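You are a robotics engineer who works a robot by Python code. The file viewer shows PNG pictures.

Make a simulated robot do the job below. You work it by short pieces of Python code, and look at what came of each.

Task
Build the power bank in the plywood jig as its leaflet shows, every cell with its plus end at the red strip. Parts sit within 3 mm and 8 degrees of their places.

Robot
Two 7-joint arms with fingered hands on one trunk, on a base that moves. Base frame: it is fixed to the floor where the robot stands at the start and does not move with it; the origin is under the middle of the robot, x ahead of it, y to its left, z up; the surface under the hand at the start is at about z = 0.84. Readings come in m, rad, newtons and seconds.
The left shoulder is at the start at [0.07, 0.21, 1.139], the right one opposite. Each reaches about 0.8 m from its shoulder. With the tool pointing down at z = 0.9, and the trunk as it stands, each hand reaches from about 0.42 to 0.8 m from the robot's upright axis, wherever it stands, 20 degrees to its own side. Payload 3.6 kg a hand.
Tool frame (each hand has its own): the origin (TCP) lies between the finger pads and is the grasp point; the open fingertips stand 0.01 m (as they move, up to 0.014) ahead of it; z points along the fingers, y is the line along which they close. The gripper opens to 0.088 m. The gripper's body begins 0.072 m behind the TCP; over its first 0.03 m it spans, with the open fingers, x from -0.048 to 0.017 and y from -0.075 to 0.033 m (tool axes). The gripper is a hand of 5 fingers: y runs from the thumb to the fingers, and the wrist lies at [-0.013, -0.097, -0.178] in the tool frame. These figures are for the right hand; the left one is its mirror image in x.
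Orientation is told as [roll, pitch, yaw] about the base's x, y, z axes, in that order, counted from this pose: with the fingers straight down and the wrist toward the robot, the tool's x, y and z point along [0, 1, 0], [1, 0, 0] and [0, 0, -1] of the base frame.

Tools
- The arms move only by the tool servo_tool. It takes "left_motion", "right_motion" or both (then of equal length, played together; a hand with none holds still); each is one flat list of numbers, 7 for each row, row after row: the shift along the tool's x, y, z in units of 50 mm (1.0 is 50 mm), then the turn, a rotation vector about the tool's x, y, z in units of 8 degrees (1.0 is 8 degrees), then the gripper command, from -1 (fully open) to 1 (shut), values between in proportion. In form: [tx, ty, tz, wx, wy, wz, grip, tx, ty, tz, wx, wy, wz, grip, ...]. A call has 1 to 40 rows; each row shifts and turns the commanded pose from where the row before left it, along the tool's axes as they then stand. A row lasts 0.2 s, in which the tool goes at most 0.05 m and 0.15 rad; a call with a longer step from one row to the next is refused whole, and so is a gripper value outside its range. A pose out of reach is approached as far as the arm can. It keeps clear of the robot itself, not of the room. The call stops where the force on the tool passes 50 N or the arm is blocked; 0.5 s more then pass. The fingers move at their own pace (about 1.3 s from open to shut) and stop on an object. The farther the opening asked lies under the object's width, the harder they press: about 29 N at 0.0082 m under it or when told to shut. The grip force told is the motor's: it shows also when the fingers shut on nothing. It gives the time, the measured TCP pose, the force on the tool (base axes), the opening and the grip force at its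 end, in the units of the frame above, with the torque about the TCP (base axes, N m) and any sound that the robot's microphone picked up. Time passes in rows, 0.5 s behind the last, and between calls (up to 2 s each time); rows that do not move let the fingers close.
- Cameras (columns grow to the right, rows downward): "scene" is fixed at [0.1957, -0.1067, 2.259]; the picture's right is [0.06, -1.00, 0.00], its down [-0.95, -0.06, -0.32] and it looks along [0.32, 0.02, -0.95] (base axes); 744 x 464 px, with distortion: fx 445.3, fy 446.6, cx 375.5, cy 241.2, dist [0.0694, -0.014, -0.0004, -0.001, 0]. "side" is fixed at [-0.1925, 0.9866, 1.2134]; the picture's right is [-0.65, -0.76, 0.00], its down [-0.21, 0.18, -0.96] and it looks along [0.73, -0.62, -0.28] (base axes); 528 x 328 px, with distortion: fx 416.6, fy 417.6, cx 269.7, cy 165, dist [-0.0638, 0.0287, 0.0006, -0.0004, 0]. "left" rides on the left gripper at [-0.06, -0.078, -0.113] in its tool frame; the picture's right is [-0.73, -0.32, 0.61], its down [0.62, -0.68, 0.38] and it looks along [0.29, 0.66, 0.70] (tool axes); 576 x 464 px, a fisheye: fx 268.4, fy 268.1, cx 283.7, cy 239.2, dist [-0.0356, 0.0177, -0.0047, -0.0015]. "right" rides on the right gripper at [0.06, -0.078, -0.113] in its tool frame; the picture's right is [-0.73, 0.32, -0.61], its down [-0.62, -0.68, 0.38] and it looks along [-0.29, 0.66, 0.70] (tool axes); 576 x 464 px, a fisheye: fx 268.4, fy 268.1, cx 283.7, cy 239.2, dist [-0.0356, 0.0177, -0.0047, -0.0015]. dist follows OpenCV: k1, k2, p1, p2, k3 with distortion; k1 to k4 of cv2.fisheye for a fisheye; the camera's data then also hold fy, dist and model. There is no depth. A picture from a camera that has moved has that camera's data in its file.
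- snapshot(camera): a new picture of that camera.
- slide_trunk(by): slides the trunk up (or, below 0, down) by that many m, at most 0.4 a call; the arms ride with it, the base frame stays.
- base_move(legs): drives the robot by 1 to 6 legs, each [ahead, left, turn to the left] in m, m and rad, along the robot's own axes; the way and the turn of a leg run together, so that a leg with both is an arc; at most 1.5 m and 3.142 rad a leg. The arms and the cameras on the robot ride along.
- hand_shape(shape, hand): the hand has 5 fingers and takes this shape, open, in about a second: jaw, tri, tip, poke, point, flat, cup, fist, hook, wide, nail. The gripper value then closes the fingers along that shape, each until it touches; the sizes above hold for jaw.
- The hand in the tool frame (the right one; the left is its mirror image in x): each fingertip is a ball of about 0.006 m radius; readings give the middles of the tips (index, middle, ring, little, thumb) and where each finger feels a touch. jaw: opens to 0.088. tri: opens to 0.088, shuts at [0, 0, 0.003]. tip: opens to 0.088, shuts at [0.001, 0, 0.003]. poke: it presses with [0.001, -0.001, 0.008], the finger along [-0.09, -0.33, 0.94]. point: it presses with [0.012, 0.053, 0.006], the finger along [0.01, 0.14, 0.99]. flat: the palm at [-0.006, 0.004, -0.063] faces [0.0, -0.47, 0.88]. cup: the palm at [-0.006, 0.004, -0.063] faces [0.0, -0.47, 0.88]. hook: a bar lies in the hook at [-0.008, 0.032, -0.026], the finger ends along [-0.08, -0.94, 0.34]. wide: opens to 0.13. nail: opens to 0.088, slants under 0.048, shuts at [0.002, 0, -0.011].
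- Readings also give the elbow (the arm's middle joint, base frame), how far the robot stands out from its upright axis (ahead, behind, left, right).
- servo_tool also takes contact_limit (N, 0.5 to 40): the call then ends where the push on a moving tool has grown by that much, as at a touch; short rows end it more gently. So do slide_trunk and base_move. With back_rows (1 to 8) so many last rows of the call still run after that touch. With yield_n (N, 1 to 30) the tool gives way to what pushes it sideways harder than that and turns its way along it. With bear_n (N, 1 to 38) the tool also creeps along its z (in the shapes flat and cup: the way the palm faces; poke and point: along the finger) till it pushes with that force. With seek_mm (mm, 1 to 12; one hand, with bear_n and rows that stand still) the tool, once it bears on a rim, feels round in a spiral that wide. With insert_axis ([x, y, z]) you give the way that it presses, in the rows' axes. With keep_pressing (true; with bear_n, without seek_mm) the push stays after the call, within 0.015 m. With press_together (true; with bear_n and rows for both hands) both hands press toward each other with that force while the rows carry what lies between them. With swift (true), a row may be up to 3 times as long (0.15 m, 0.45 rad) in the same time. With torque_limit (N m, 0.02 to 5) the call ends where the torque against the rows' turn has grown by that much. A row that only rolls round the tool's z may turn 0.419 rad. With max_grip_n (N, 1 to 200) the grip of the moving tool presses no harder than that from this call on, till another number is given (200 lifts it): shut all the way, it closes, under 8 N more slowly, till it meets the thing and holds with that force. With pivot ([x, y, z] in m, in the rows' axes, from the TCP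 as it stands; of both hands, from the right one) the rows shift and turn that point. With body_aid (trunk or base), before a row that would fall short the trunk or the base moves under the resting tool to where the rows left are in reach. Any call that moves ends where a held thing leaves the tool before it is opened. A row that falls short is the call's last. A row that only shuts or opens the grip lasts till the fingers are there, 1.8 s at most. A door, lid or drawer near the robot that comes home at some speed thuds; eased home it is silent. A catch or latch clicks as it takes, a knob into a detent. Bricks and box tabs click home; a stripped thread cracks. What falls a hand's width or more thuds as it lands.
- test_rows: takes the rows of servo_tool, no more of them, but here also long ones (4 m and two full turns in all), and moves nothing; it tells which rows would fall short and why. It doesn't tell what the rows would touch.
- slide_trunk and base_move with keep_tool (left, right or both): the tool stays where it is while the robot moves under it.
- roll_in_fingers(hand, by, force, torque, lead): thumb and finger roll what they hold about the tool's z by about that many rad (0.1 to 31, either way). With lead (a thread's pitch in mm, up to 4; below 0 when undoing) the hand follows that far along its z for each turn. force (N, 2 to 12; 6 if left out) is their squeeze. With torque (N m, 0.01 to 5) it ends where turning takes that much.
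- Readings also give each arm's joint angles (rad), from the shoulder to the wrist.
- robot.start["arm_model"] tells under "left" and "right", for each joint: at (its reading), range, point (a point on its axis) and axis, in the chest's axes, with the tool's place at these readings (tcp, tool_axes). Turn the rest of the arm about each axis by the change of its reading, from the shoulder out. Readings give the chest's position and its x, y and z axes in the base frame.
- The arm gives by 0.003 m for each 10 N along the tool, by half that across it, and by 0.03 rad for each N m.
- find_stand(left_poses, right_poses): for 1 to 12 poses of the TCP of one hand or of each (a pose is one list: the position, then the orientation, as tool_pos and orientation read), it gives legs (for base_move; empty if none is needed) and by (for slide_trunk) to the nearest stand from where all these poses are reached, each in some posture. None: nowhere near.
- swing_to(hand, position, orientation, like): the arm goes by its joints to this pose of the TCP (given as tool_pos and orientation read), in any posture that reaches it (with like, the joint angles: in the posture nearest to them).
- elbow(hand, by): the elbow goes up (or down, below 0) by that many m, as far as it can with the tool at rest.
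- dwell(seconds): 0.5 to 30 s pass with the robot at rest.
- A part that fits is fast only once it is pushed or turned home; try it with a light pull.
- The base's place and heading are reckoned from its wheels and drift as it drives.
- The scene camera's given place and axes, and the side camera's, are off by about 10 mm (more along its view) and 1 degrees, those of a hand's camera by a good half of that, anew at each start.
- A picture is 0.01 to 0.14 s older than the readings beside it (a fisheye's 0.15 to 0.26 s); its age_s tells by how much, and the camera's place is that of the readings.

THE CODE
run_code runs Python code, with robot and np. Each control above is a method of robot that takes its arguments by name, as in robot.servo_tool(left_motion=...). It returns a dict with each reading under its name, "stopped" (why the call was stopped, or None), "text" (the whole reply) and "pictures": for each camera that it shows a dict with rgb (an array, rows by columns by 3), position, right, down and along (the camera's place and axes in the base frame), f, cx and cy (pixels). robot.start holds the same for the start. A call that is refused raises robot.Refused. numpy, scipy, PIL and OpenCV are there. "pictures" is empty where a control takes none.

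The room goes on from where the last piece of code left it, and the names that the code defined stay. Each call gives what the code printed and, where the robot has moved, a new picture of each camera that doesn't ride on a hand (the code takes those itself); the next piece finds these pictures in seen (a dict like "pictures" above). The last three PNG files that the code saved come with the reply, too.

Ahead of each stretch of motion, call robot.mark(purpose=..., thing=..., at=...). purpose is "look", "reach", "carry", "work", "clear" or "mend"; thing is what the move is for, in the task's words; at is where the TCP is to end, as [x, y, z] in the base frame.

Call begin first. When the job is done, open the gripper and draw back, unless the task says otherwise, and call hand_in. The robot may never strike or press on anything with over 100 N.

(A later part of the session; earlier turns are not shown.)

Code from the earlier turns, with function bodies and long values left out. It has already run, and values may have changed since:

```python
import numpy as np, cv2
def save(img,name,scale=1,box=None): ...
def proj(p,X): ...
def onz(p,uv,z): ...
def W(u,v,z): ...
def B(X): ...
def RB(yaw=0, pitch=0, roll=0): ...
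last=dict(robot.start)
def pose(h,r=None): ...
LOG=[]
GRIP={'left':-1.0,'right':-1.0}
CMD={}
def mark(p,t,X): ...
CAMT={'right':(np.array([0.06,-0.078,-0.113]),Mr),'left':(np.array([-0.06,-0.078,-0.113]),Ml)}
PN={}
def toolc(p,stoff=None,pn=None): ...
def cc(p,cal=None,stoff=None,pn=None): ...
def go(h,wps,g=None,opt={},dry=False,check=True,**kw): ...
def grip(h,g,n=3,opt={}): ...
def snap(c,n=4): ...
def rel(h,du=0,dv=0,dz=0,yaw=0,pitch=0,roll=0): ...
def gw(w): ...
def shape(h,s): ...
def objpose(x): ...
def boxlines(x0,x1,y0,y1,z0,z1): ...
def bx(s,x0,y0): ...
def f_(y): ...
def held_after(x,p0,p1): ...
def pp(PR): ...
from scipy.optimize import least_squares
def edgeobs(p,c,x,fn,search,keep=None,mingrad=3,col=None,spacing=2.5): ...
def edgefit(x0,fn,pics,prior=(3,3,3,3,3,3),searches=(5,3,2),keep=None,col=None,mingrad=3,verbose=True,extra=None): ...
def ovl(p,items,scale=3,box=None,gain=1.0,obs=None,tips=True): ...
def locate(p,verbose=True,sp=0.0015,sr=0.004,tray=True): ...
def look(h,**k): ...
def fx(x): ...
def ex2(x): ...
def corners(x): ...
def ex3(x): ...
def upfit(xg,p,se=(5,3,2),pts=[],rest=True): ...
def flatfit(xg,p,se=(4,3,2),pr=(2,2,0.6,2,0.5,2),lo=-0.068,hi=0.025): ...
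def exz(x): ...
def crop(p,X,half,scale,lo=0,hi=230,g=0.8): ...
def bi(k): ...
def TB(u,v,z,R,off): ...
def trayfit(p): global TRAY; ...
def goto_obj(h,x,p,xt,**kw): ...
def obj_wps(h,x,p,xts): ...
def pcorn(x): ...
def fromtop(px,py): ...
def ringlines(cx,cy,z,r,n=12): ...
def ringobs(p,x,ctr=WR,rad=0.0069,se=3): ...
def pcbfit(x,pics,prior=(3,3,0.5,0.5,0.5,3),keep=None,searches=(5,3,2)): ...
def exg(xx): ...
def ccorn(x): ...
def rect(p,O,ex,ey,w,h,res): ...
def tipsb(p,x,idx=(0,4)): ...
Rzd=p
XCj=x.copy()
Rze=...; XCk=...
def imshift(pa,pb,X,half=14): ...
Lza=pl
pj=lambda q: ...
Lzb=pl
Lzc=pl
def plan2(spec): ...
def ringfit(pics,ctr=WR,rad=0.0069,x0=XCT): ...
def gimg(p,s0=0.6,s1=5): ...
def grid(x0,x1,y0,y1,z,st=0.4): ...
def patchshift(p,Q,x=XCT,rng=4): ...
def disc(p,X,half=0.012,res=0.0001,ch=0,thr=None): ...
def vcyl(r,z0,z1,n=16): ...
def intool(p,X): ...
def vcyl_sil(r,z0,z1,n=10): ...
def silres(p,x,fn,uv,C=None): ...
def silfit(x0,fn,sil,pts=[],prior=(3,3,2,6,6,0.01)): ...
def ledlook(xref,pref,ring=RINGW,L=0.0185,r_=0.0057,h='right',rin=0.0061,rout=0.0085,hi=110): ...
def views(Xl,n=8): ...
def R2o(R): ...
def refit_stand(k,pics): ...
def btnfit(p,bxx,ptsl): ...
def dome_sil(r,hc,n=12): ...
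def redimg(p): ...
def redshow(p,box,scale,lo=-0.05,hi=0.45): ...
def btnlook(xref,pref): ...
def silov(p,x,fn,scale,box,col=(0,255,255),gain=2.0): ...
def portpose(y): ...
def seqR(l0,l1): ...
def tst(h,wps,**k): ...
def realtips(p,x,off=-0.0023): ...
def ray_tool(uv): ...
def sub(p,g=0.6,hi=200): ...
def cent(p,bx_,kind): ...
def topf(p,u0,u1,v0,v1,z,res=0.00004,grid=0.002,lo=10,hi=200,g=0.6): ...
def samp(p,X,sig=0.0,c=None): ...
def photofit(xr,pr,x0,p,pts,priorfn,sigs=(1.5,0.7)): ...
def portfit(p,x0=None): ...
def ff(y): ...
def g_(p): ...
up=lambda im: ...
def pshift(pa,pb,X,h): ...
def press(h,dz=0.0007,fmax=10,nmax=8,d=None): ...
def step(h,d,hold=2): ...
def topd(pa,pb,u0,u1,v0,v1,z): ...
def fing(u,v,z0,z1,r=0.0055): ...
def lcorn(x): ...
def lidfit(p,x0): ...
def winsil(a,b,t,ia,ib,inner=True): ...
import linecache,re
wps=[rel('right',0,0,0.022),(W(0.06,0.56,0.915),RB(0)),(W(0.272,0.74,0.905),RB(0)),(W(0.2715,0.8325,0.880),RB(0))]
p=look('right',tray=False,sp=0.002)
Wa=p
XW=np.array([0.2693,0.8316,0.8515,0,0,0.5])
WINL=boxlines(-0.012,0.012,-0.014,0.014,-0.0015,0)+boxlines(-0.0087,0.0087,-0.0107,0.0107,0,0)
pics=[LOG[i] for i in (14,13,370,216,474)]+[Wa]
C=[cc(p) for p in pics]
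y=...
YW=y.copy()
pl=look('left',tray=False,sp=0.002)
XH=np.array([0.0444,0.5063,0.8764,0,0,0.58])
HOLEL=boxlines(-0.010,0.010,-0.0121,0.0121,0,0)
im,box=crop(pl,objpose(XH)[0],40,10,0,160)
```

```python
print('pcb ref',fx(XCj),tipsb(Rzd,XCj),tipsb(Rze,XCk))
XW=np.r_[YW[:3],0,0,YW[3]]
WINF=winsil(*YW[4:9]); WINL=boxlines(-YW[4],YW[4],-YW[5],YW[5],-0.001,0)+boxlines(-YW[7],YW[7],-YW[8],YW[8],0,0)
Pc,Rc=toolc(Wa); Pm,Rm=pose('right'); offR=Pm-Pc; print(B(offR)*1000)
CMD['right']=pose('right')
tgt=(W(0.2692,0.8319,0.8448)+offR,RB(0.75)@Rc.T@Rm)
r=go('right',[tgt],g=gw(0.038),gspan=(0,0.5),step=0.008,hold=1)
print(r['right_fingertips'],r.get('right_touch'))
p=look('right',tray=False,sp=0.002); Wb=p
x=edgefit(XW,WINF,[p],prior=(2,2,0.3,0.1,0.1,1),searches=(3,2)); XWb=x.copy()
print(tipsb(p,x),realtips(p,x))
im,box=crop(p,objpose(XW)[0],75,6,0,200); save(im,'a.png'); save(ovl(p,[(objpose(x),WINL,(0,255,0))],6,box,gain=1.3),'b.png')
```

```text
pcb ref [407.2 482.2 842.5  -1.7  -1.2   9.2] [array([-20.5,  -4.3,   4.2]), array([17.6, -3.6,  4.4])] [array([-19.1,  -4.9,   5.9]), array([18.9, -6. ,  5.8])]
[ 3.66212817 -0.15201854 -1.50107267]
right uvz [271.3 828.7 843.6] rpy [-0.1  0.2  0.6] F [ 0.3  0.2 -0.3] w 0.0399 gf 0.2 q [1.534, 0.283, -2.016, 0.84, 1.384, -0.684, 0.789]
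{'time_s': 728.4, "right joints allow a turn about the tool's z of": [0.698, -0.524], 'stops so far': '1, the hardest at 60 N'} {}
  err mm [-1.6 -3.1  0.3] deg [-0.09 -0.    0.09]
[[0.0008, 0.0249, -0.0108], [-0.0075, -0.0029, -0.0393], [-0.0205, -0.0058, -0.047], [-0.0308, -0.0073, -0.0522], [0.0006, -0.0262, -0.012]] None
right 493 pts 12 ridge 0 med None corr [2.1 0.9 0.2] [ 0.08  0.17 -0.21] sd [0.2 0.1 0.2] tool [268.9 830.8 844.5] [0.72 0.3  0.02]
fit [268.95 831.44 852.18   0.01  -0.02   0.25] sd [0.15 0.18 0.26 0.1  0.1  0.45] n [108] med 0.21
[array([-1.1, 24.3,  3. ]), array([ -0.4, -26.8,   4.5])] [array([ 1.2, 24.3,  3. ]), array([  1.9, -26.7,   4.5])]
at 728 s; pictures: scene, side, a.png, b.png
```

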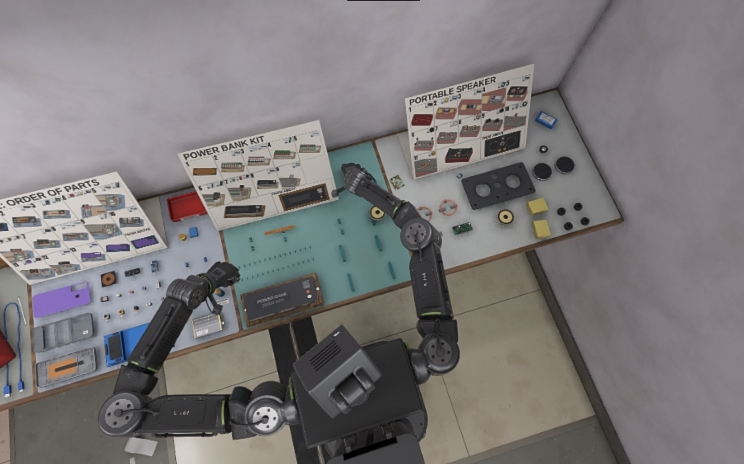

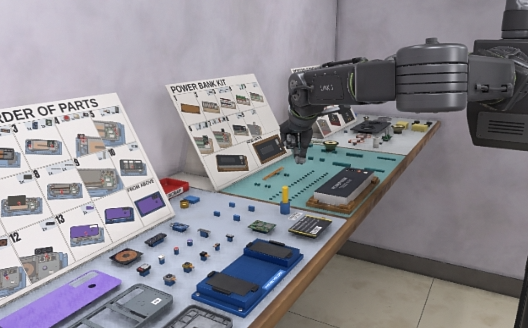

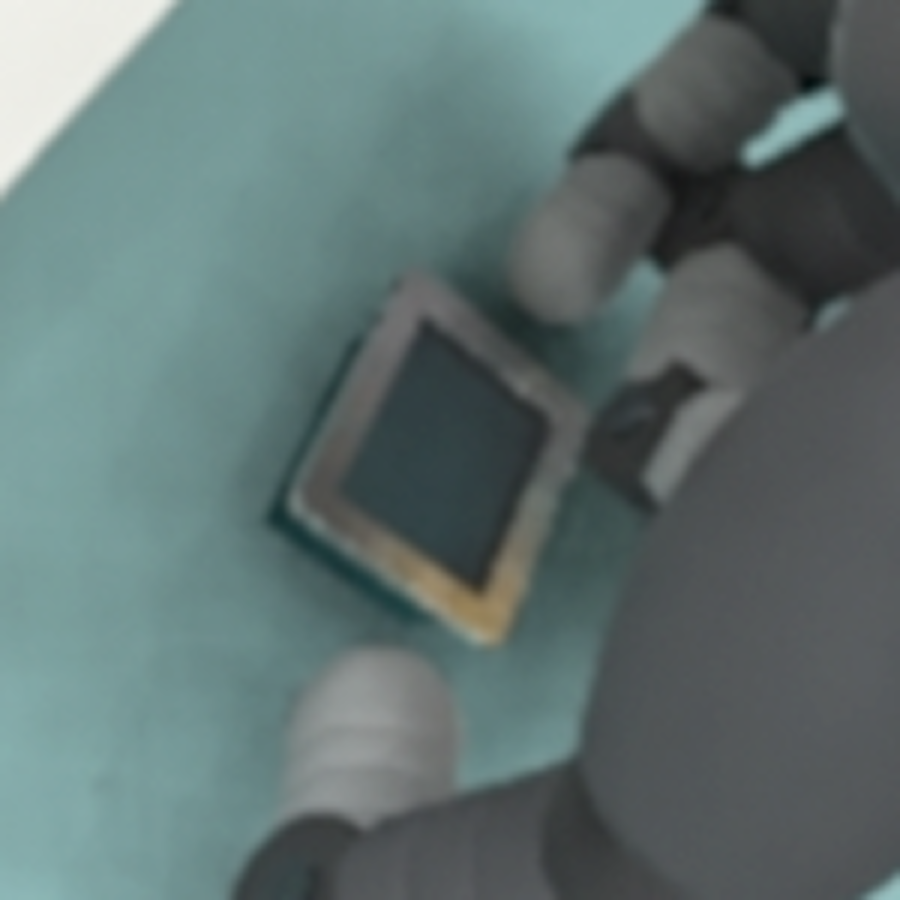

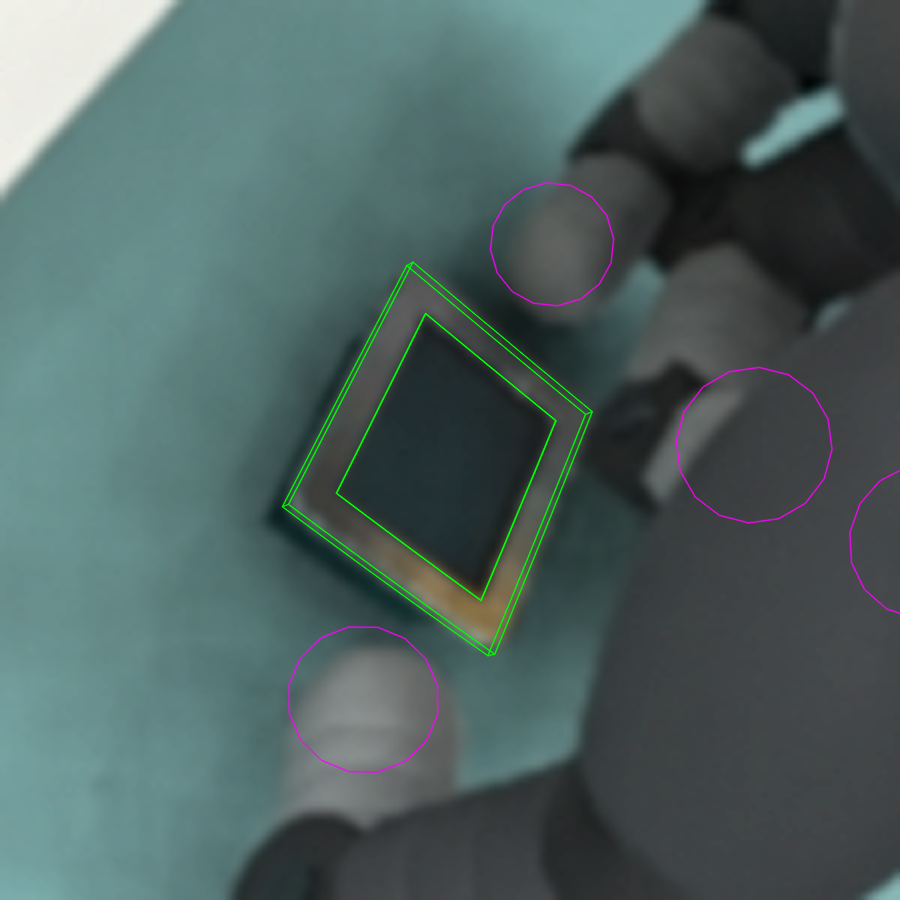

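```python
CMD['right']=pose('right')
r=go('right',[rel('right',-0.0003,0.0012,-0.002)],step=0.002,hold=1)
p=look('right',tray=False,sp=0.002); Wc=p
x=edgefit(XWb,WINF,[p],prior=(2,2,0.2,0.1,0.1,1),searches=(3,2)); XWc=x.copy()
print(tipsb(p,x),realtips(p,x))
im,box=crop(p,objpose(XW)[0],75,6,0,200); save(ovl(p,[(objpose(x),WINL,(0,255,0))],6,box,gain=1.3),'b.png')
```

```text
right uvz [272.2 830.6 841.8] rpy [-0.1  0.2  0.9] F [-0.6  0.5  0.4] w 0.0398 gf 0.1 q [1.527, 0.278, -2.014, 0.827, 1.388, -0.682, 0.782]
{'time_s': 729.5, "right joints allow a turn about the tool's z of": [0.698, -0.524], 'stops so far': '1, the hardest at 60 N'} {}
  err mm [1.2 0.7 0.2] deg [-0.06 -0.    0.23]
right 494 pts 11 ridge 0 med None corr [ 1.1 -1.1 -1. ] [0.05 0.05 0.  ] sd [0.2 0.2 0.2] tool [268.6 831.1 841.9] [ 0.95  0.17 -0.02]
fit [269.03 831.52 852.28   0.02  -0.03   0.56] sd [0.12 0.15 0.19 0.1  0.1  0.45] n [104] med 0.24
[array([-1.4, 24.5,  0.4]), array([ -0.8, -26.6,   1.7])] [array([ 0.9, 24.5,  0.4]), array([  1.5, -26.6,   1.7])]
at 729 s; pictures: scene, side, b.png
```

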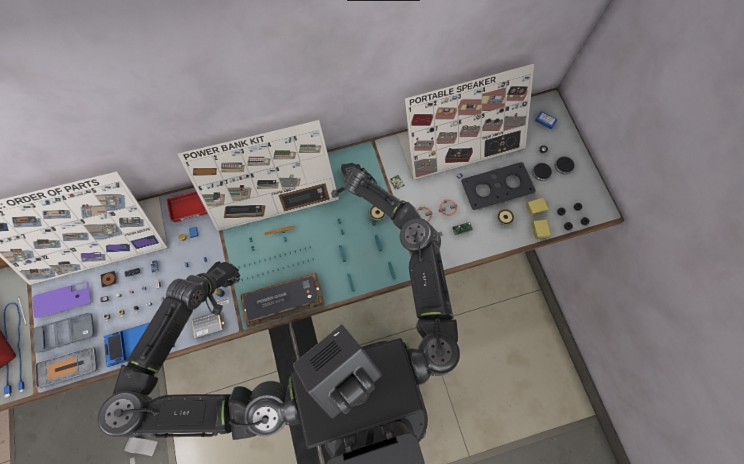

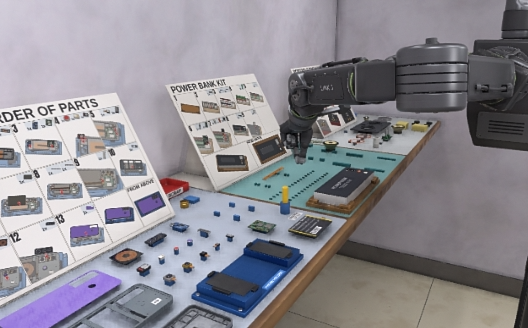

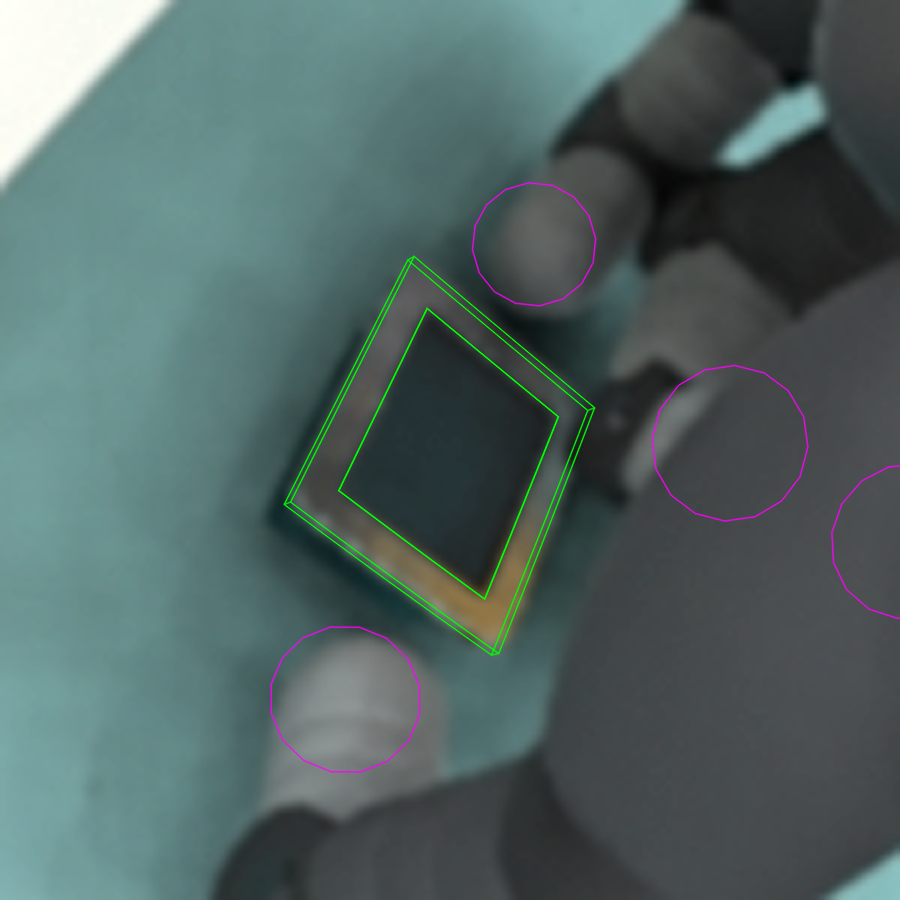

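```python
r=grip('right',1,3,dict(max_grip_n=3))
print(r.get('right_touch'))
CMD['right']=pose('right')
p=snap('right'); PN[p['id']]=PN[Wc['id']].copy(); Wd_=p
p=locate(p,tray=False,sp=0.002)
x=edgefit(XWc,WINF,[p],prior=(2,3,0.5,3,3,4),searches=(5,3,2)); XWd=x.copy()
print(tipsb(p,x),realtips(p,x))
im,box=crop(p,objpose(XW)[0],75,6,0,200); save(im,'a.png'); save(ovl(p,[(objpose(x),WINL,(0,255,0))],6,box,gain=1.3),'b.png')
```

```text
right uvz [271.9 829.2 842.1] rpy [-0.1  0.2  0.9] F [ 0.2 -1.4  0.8] w 0.0236 gf 2.7 q [1.529, 0.278, -2.012, 0.826, 1.389, -0.684, 0.778]
{'time_s': 731.1, "right joints allow a turn about the tool's z of": [0.698, -0.524], 'stops so far': '1, the hardest at 60 N'} {'left_mean force': [-0.07, 0.01, -0.21], 'right_mean force': [-0.18, -0.41, 0.52], 'right_touch': [[0.0022, 0.0135, -0.0099], None, None, None, [0.0023, -0.0146, -0.0084]]}
  tips [[0.0012, 0.0166, -0.0114], [-0.0069, -0.0032, -0.0442], [-0.0205, -0.0049, -0.05], [-0.0313, -0.0059, -0.0547], [0.0021, -0.0195, -0.0109]]
[[0.0022, 0.0135, -0.0099], None, None, None, [0.0023, -0.0146, -0.0084]]
right 495 pts 11 ridge 0 med None corr [ 2.   0.5 -1. ] [0.08 0.04 0.06] sd [0.2 0.2 0.2] tool [268.6 831.  842.9] [ 0.93  0.18 -0.03]
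fit [269.02 829.19 852.39   2.23  -2.42   1.02] sd [0.23 0.3  0.45 0.76 0.87 0.53] n [106] med 0.22
[array([-1.5, 18.5,  1.2]), array([ -2.5, -17.6,   2.3])] [array([ 0.8, 18.5,  1.1]), array([ -0.2, -17.6,   2.2])]
at 731 s; pictures: scene, side, a.png, b.png
```

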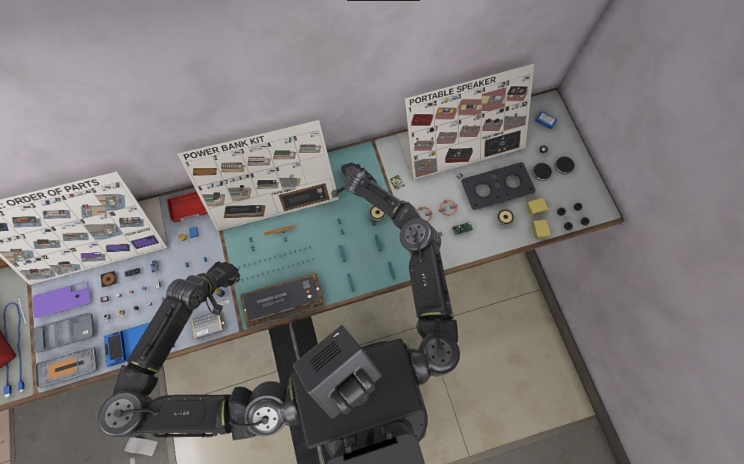

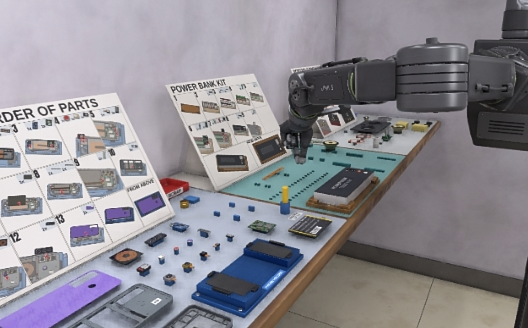

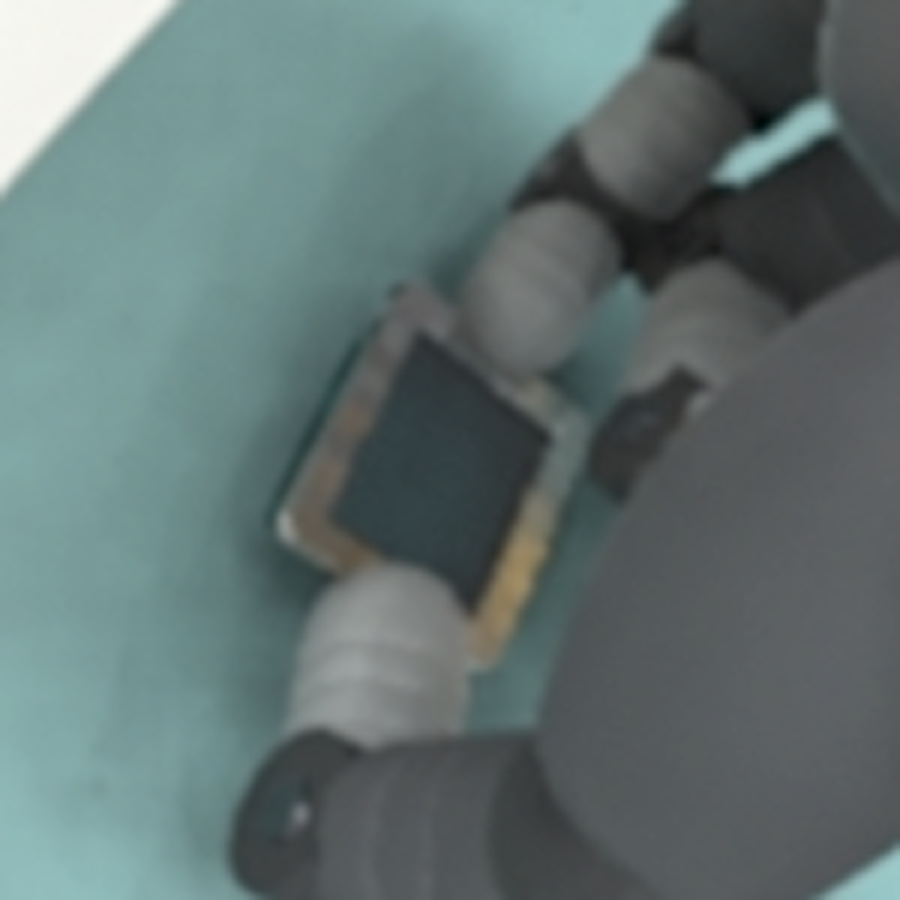

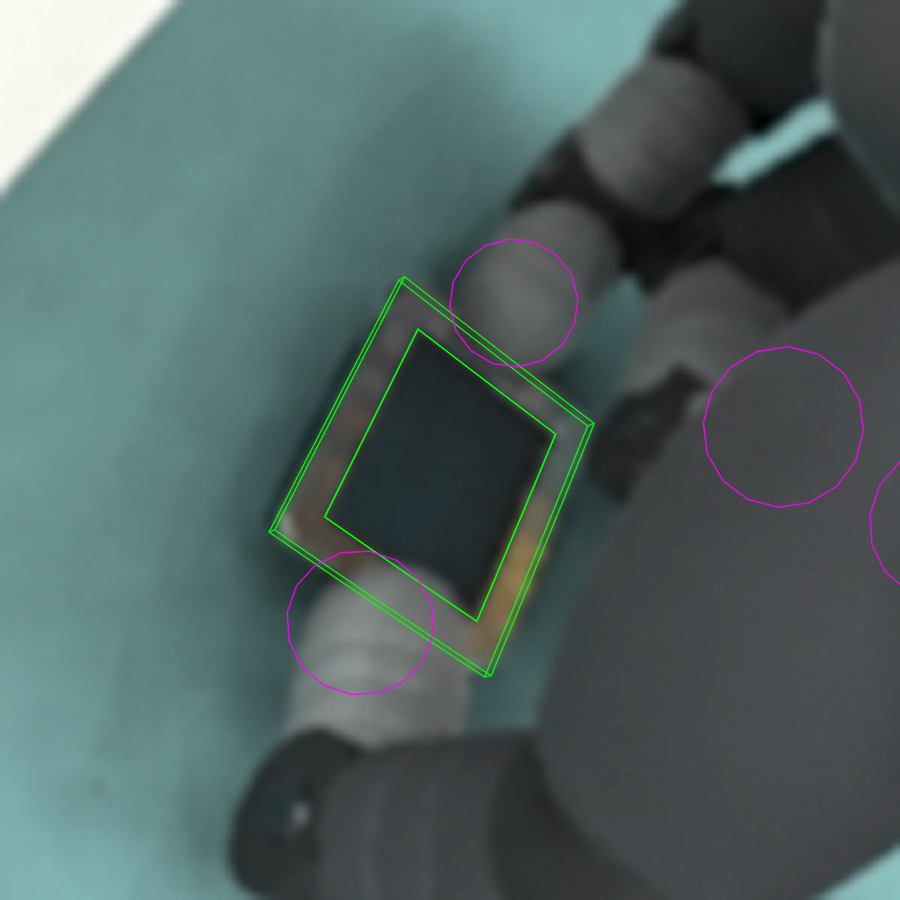

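```python
mark('carry','window',W(0.0455,0.509,0.870))
r=go('right',[rel('right',0,0,0.012)],step=0.008,opt=dict(max_grip_n=2.5))
print(r.get('right_touch'),r['right_fingertips'])
p=look('right',tray=False,sp=0.002); We=p
xg=held_after(XWd,Wd_,p); print(fx(xg))
x=edgefit(xg,WINF,[p],prior=(2,2,2,6,8,4),searches=(6,4,2)); XWe=x.copy()
print(tipsb(p,x),realtips(p,x))
im,box=crop(p,objpose(x)[0],75,6,0,200); save(im,'a.png'); save(ovl(p,[(objpose(x),WINL,(0,255,0))],6,box,gain=1.3),'b.png')
```

```text
STOPPED stopped in row 2 (right hand): the held thing left the tool; the commanded pose is now the measured one
right uvz [271.9 830.  851.1] rpy [-0.1  0.2  0.9] F [-0.4  0.4 -0.4] w 0.0108 gf 0.1 q [1.588, 0.272, -2.093, 0.852, 1.466, -0.672, 0.785]
{'time_s': 732.3, "right joints allow a turn about the tool's z of": [0.698, -0.524], 'stops so far': '1, the hardest at 60 N', 'stopped in row 2 (right hand)': 'the held thing left the tool; the commanded pose is now the measured one'} {}
  err mm [-0.   0.8 -3. ] deg [0. 0. 0.]
None [[0.0029, 0.0092, -0.01], [-0.0068, -0.0032, -0.0398], [-0.0211, -0.0055, -0.0474], [-0.0306, -0.0074, -0.0524], [0.0023, -0.0136, -0.011]]
right 496 pts 12 ridge 0 med None corr [ 1.1 -0.4 -0.3] [0.06 0.04 0.05] sd [0.2 0.2 0.2] tool [268.1 832.2 851.5] [ 0.93  0.13 -0.01]
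[268.6 830.4 861.    2.3  -2.4   1. ]
fit [268.16 831.25 860.79   5.28   8.79   0.19] sd [0.55 0.76 1.18 1.63 1.28 1.06] n [65] med 0.7
[array([-3.1, 10.1, -0.8]), array([ -2.4, -12.5,   2.5])] [array([-0.8, 10.1, -0.4]), array([ -0.1, -12.4,   2.9])]
at 732 s; pictures: scene, side, a.png, b.png
```

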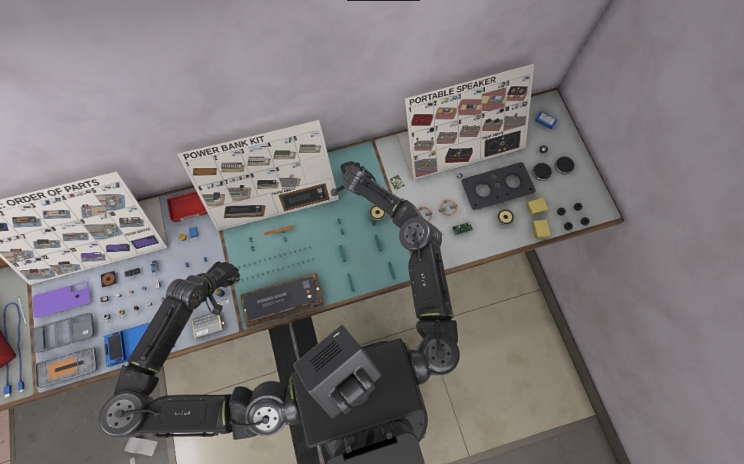

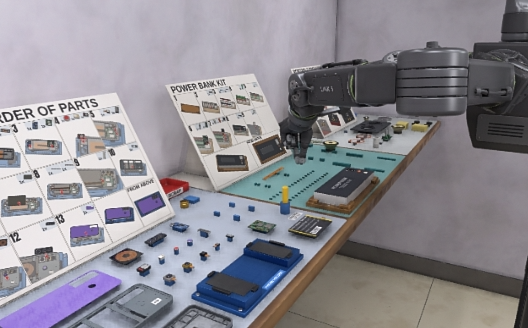

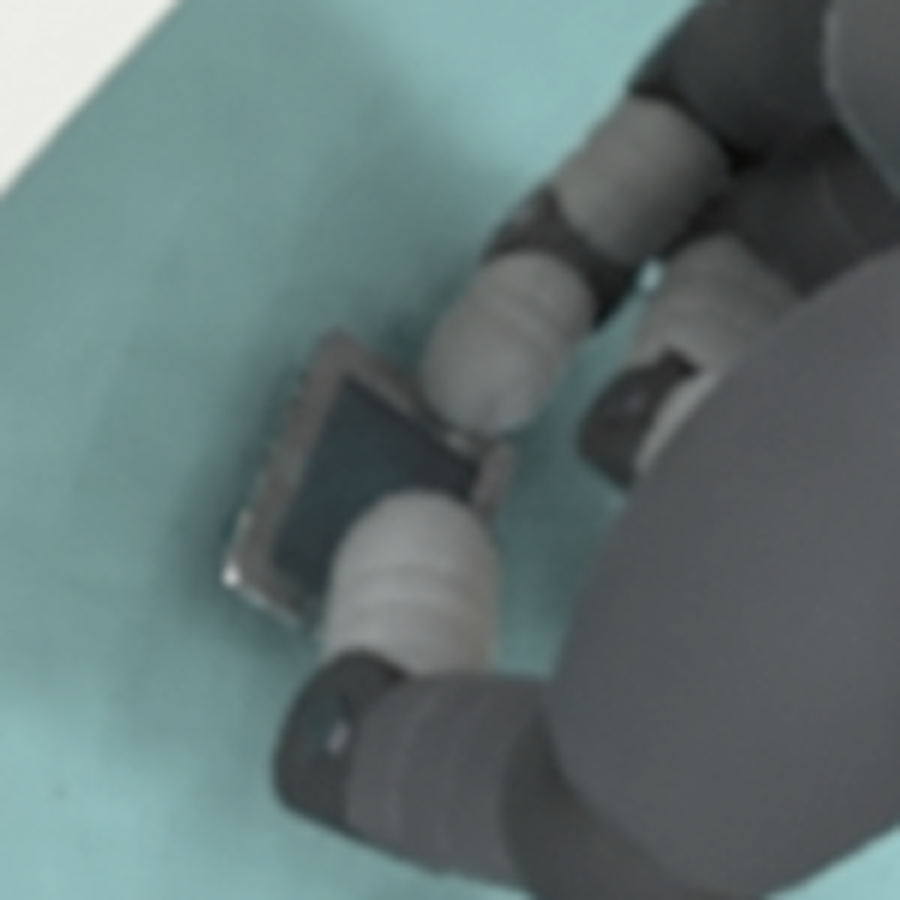

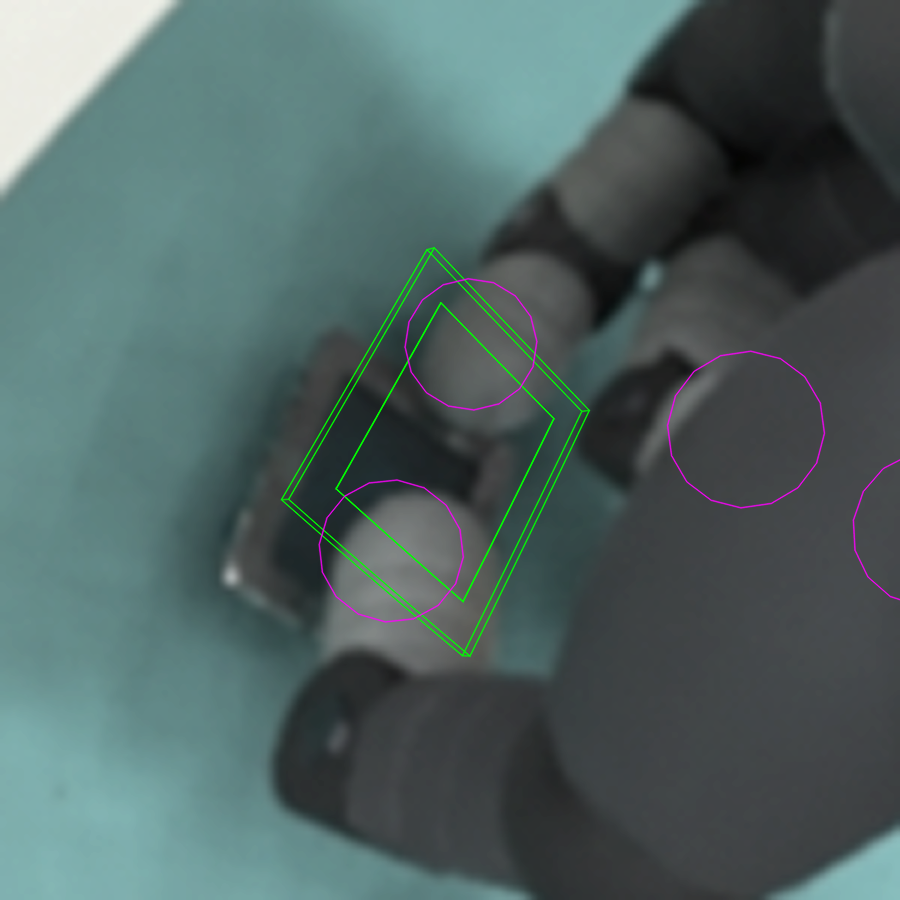

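```python
x0=XWd.copy(); x0[3:5]=0; x0[2]=0.8522
def keepW(p,q): return (q[0]<-0.003) or (q[1]>0.008 and q[0]<0.0)
im,box=crop(We,objpose(x0)[0],50,9,0,150); print(box); save(im,'a.png')
save(ovl(We,[(objpose(x0),WINL,(0,255,0))],9,box,gain=1.6,tips=False),'b.png')
# rest outline in the earlier picture
im,box=crop(Wb,objpose(XWb)[0],45,10,0,110); print(box); save(im,'c.png')
```

```text
(np.int64(217), np.int64(247), np.int64(317), np.int64(347))
(np.int64(231), np.int64(243), np.int64(321), np.int64(333))
at 732 s; pictures: a.png, b.png, c.png
```

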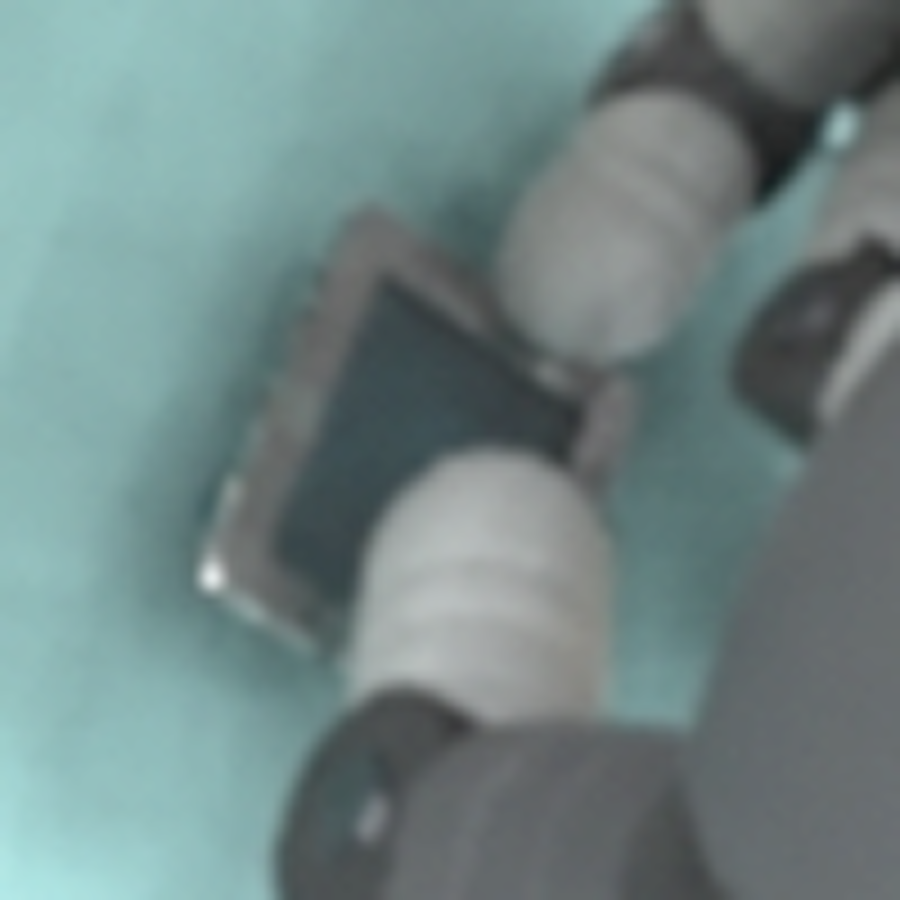

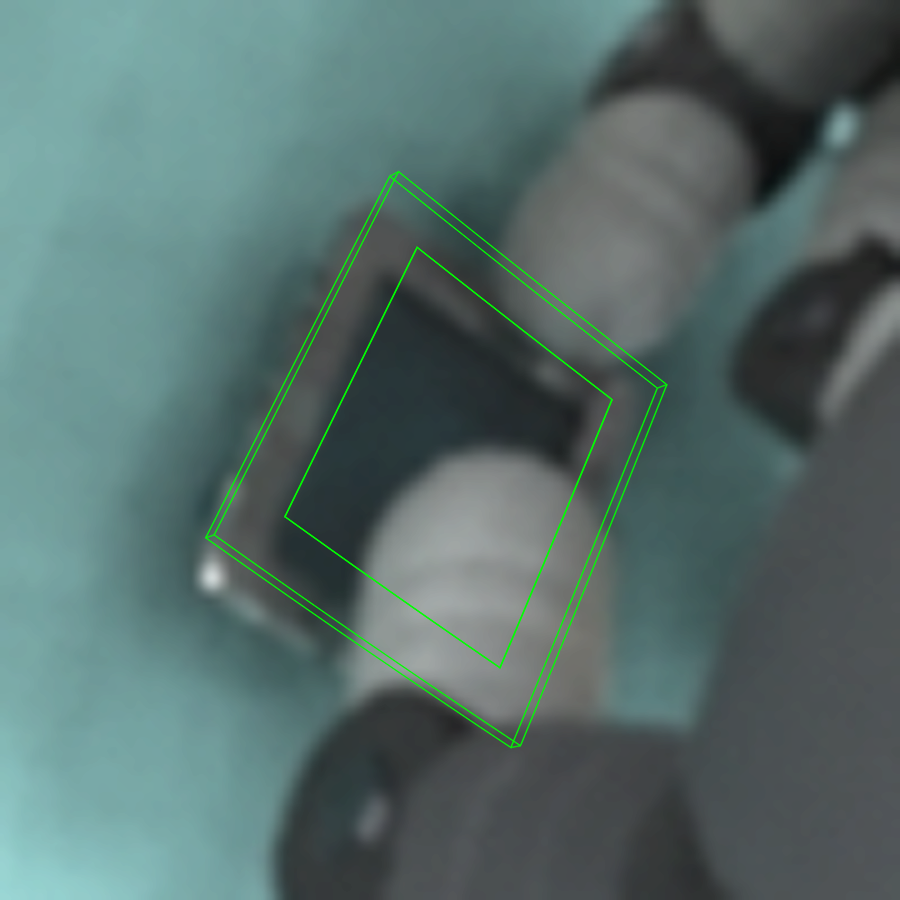

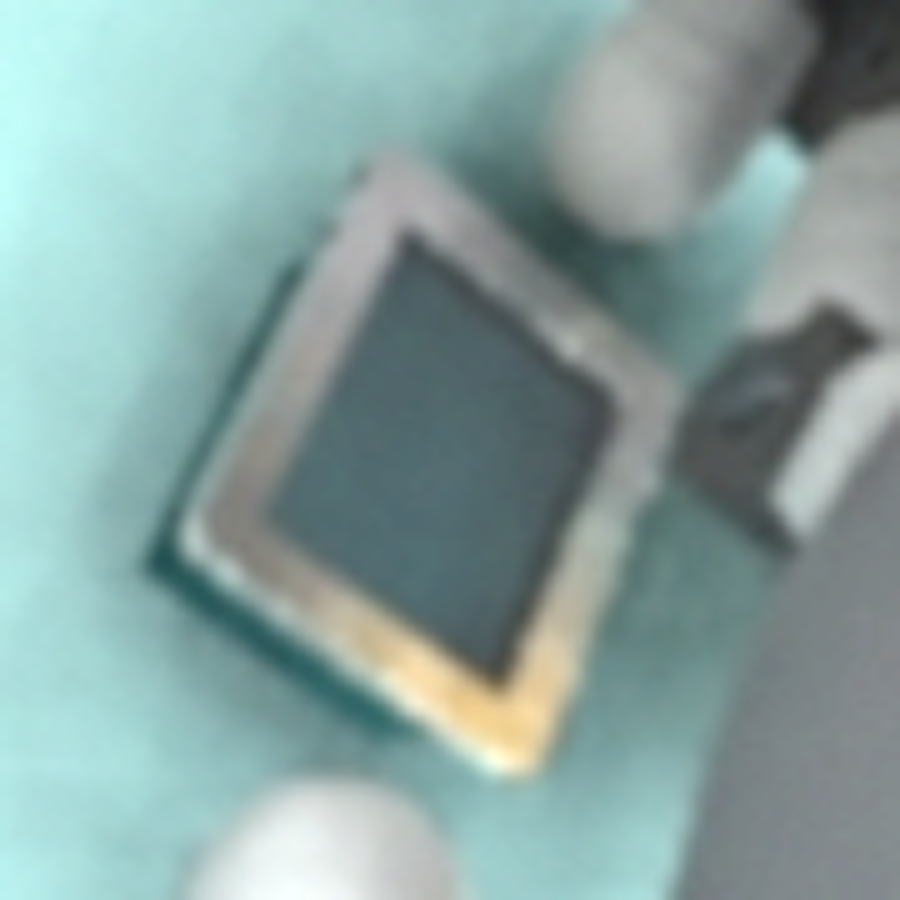

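```python
b10=bx(10,231,243)
for nm,q in (('FL',(140,570)),('FR?',(400,742)),('BL?',(292,262))): print(nm,np.round(B(onz(cc(Wb),b10(*q),0.8413))*1000,1))
x0=np.array([0.2683,0.8268,0.8522,0,0,3.0])
def keepW(p,q): return (q[0]<-0.0045) or (q[1]>0.008 and q[1]<0.012) or (q[0]>0.008 and q[1]>0.007 and q[1]<0.0135)
x=edgefit(x0,WINF,[We],prior=(3,3,0.2,0.5,0.5,5),searches=(4,3,2),keep=keepW); XWf=x.copy()
print(tipsb(We,x),realtips(We,x))
im,box=crop(We,objpose(x0)[0],50,9,0,150)
save(ovl(We,[(objpose(x),WINL,(0,255,0))],9,box,gain=1.6,tips=False,obs=edgefit.OB[0]),'b.png')
# nail geometry from the side (left camera and earlier close views)
print(GRIP, last['right_width'])
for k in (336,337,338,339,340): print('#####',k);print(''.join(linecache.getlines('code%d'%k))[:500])
```

```text
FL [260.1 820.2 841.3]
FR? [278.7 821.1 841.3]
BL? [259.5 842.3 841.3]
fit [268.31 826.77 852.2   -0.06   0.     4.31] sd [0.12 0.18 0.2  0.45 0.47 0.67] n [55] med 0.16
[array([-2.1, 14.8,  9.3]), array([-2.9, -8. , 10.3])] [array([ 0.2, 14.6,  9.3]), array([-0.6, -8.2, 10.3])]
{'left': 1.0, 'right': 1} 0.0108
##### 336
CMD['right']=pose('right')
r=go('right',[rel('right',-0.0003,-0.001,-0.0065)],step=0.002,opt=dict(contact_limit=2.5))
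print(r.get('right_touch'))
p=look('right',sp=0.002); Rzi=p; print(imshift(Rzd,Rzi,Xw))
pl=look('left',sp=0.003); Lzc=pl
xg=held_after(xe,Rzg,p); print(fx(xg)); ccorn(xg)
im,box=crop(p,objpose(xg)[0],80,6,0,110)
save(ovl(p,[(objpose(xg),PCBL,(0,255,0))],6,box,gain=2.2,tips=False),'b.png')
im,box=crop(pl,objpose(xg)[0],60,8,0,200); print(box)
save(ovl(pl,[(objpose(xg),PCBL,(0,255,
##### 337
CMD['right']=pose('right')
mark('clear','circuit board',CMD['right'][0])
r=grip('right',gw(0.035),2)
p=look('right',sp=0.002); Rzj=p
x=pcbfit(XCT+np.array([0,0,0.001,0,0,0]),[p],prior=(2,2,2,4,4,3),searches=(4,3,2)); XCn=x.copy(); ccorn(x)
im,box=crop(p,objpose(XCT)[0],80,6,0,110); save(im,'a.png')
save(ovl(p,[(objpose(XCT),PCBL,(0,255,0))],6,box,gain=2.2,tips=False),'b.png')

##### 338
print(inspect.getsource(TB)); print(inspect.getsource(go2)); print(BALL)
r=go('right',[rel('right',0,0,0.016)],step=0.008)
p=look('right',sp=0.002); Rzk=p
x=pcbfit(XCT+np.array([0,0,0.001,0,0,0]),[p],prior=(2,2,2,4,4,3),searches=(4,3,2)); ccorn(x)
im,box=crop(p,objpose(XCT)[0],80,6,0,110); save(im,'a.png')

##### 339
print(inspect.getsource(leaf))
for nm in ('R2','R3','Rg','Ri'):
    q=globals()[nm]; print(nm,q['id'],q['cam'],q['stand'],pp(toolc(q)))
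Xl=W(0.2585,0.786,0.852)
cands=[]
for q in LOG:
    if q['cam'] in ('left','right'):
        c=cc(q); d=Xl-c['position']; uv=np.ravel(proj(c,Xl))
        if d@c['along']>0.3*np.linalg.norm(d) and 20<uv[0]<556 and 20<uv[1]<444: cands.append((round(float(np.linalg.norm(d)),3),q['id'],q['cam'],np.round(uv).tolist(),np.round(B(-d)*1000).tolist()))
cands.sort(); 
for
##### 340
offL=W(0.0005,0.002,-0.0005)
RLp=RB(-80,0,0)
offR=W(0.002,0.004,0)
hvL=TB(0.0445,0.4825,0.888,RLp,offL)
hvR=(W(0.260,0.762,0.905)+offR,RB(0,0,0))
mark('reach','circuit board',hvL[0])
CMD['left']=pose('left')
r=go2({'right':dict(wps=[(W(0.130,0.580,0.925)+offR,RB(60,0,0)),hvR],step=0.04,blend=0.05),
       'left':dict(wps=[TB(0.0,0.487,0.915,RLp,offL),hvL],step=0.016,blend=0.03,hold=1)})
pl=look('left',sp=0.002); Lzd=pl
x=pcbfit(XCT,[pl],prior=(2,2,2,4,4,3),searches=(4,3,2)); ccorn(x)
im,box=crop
at 732 s; pictures: b.png
```

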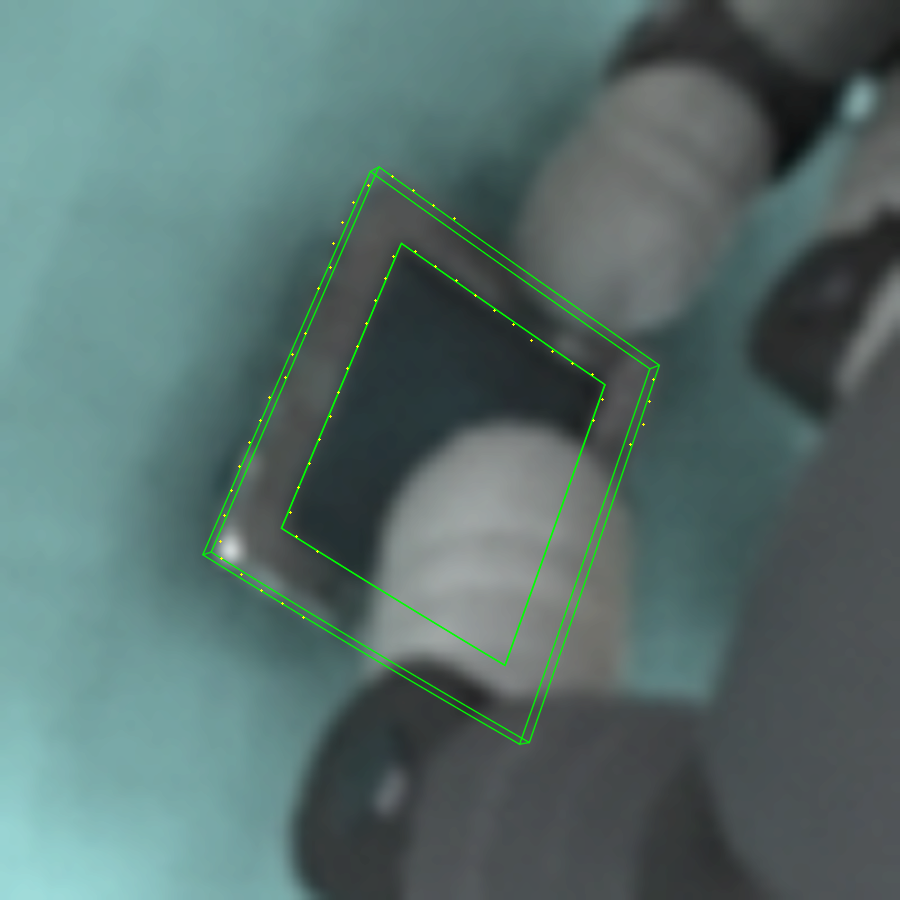

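```python
ims=[]
for q,X in ((Lza,W(0.0406,0.4857,0.889)),(Lzb,W(0.0424,0.4859,0.883)),(Lzc,W(0.0422,0.485,0.879))):
    im,box=crop(q,X,44,5,0,170); c=np.zeros((440,440,3),np.uint8);c[:im.shape[0],:im.shape[1]]=im[:440,:440];ims.append(c)
save(np.hstack(ims),'a.png')
# own camera: open hand, thumb nail
im,box=crop(Wa,toolc(Wa)[0]+toolc(Wa)[1]@Wa['tips'][4],40,10,0,200); save(im,'b.png')
# any views of a hand in nail shape from the other hand's camera
for q in LOG:
    if q['cam'] in CAMT and 'tips' in q and q['tips'][0][2]<-0.007 and q['tips'][4][2]<-0.007 and q['tips'][1][2]<-0.03: print(q['id'],q['cam'],round(q['t']),pp(toolc(q)),end=' | ')
```

```text
186 left 244 (array([-269.3,  665.9,  862.4]), array([ 6.97, -0.19,  0.14])) | 187 left 245 (array([-272. ,  665.7,  836.7]), array([ 6.99, -0.05,  0.18])) | 188 left 248 (array([-272.2,  666.1,  835.9]), array([ 7.19, -0.28,  0.07])) | 189 left 250 (array([-272.6,  666.1,  874.9]), array([ 7.02, -0.2 ,  0.24])) | 190 left 253 (array([-69.6, 505.1, 882.7]), array([ 2.97, -0.  , -6.97])) | 192 left 254 (array([-72.7, 504.2, 873.2]), array([ 0.37,  0.29, -7.02])) | 194 left 256 (array([-72.4, 505.1, 866.1]), array([ 0.27,  0.26, -6.96])) | 196 left 260 (array([-70.5, 500.8, 873. ]), array([ 0.28,  0.26, -6.99])) | 197 left 262 (array([-69.5, 499.5, 867.4]), array([ 0.26,  0.25, -7.01])) | 204 right 276 (array([829. , 574.9, 916. ]), array([-88.37,  -0.25,   0.14])) | 206 right 278 (array([990.6, 573.9, 915.6]), array([-88.69,  -0.12,  -0.03])) | 207 right 278 (array([990.6, 573.9, 915.6]), array([-88.69,  -0.12,  -0.03])) | 208 right 280 (array([1069.6,  573. ,  862.6]), array([-95.97,   0.08,   0.16])) | 209 right 280 (array([1069.6,  573. ,  862.6]), array([-95.97,   0.08,   0.16])) | 211 right 284 (array([1069.9,  575.1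,  835.6]), array([-95.93,  -0.04,   0.31])) | 212 right 287 (array([1060.2,  572.9,  907.7]), array([-95.93,   0.  ,   0.21])) | 214 right 289 (array([893. , 572. , 908.3]), array([-96.24,  -0.07,   0.13])) | 215 left 295 (array([-52.8, 502.9, 881. ]), array([ 0.84,  0.22, -0.04])) | 216 right 295 (array([326.2, 645.2, 922.5]), array([ 0.01, -0.1 ,  0.23])) | 217 left 299 (array([-52.6, 503.1, 865.7]), array([ 0.84,  0.09, -0.07])) | 218 left 300 (array([-52.9, 502.2, 875.9]), array([ 0.82,  0.23, -0.02])) | 219 left 300 (array([-52.9, 502.2, 875.9]), array([ 0.82,  0.23, -0.02])) | 220 left 301 (array([-40.8, 505.2, 875.3]), array([ 1.32, -4.79,  0.11])) | 221 left 303 (array([-41.6, 502.7, 864.4]), array([ 1.21, -5.13,  0.06])) | 222 left 305 (array([-41.4, 504.6, 864.2]), array([ 1.19, -5.15,  0.07])) | 223 left 307 (array([-41.8, 505.2, 875.2]), array([ 1.22, -5.06,  0.09])) | 224 left 307 (array([-41.8, 505.2, 875.2]), array([ 1.22, -5.06,  0.09])) | 225 left 310 (array([-42.9, 501.4, 864.7]), array([ 1.21, -5.13,  0.05])) | 226 left 312 (array([-42.7, 502.1, 864.8]), array([ 1.17, -2.62,  0.22])) | 227 left 314 (array([-42.9, 494. , 865.9]), array([ 1.18, -2.46,  0.22])) | 228 left 314 (array([-42.9, 494. , 865.9]), array([ 1.18, -2.46,  0.22])) | 231 left 315 (array([-42.6, 493.7, 865.3]), array([ 1.21, -2.49,  0.23])) | 233 left 316 (array([-43.6, 466.9, 865.6]), array([1.17, 9.75, 0.21])) | 235 left 318 (array([-42.3, 466.1, 864.9]), array([ 9.17, 10.52,  0.31])) | 237 left 320 (array([-38.9, 466.5, 865.8]), array([ 5.18, 10.21,  0.18])) | 239 left 321 (array([-38.3, 465.9, 868.1]), array([12.87, 10.62,  0.17])) | 241 left 322 (array([-44.4, 464.3, 866.4]), array([13.04, 10.59,  0.22])) | 243 left 324 (array([-44.6, 466.9, 877.2]), array([12.85,  6.7 , -0.79]))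 | 245 left 326 (array([-51.2, 474.2, 868.3]), array([ 2.88,  1.78, -3.77])) | 246 left 328 (array([-51.3, 473.7, 865.3]), array([ 2.89,  1.79, -3.79])) | 247 left 330 (array([-50.9, 473.2, 865.8]), array([-0.86,  1.81, -3.81])) | 248 left 331 (array([-50.9, 472.6, 870. ]), array([-0.19,  1.73, -6.51])) | 250 left 332 (array([-49.1, 471.5, 871.7]), array([ -2.53,   1.81, -10.35])) | 252 left 334 (array([-48.5, 472.1, 867.2]), array([ -2.87,   1.89, -10.24])) | 254 left 337 (array([-59.6, 474.1, 894.6]), array([ 0.66,  0.01, -0.58])) | 262 right 351 (array([-64.6, 506.9, 885.9]), array([-0.46,  0.05, 12.81])) | 266 right 355 (array([327. , 758.4, 906.3]), array([81.98, -0.1 ,  0.36])) | 334 right 464 (array([398.2, 493.3, 855.2]), array([90.63,  0.  ,  0.34])) | 335 right 467 (array([400.2, 491.4, 836.3]), array([90.03, -0.15,  0.34])) | 336 right 469 (array([400.8, 491.8, 836.2]), array([90.03, -0.07,  0.32])) | 337 right 470 (array([400.5, 492.4, 858.8]), array([90.01,  0.02,  0.38])) | 338 right 471 (array([400.3, 491.6, 858.8]), array([90.13,  0.09,  0.23])) | 352 right 494 (array([402.7, 482.6, 845.4]), array([97.86,  0.18,  0.21])) | 353 right 496 (array([403.7, 479.6, 837.6]), array([97.84,  0.16,  0.24])) | 354 right 498 (array([404.1, 479.3, 836.3]), array([97.81,  0.21,  0.2 ])) | 355 right 499 (array([404.1, 479.7, 842.5]), array([97.73,  0.27,  0.29])) | 356 right 499 (array([404.1, 479.7, 842.5]), array([97.73,  0.27,  0.29])) | 357 right 503 (array([ 40.6, 485.7, 879.3]), array([89.37, -1.21, -1.93])) | 359 right 503 (array([ 42.4, 485.9, 873.5]), array([89.98, -0.04, -6.33])) | 361 right 505 (array([ 42.2, 485. , 868.9]), array([90.22,  0.14, -6.4 ])) | 363 right 507 (array([ 42.2, 485.2, 869.2]), array([90.21,  0.19, -6.4 ])) | 364 right 508 (array([ 43. ,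 485. , 883.1]), array([90.21,  0.18, -6.39])) | 493 right 728 (array([268.9, 830.8, 844.5]), array([0.72, 0.3 , 0.02])) | 494 right 730 (array([268.6, 831.1, 841.9]), array([ 0.95,  0.17, -0.02])) | 495 right 731 (array([268.6, 831. , 842.9]), array([ 0.93,  0.18, -0.03])) | 496 right 732 (array([268.1, 832.2, 851.5]), array([ 0.93,  0.13, -0.01])) |
at 732 s; pictures: a.png, b.png
```

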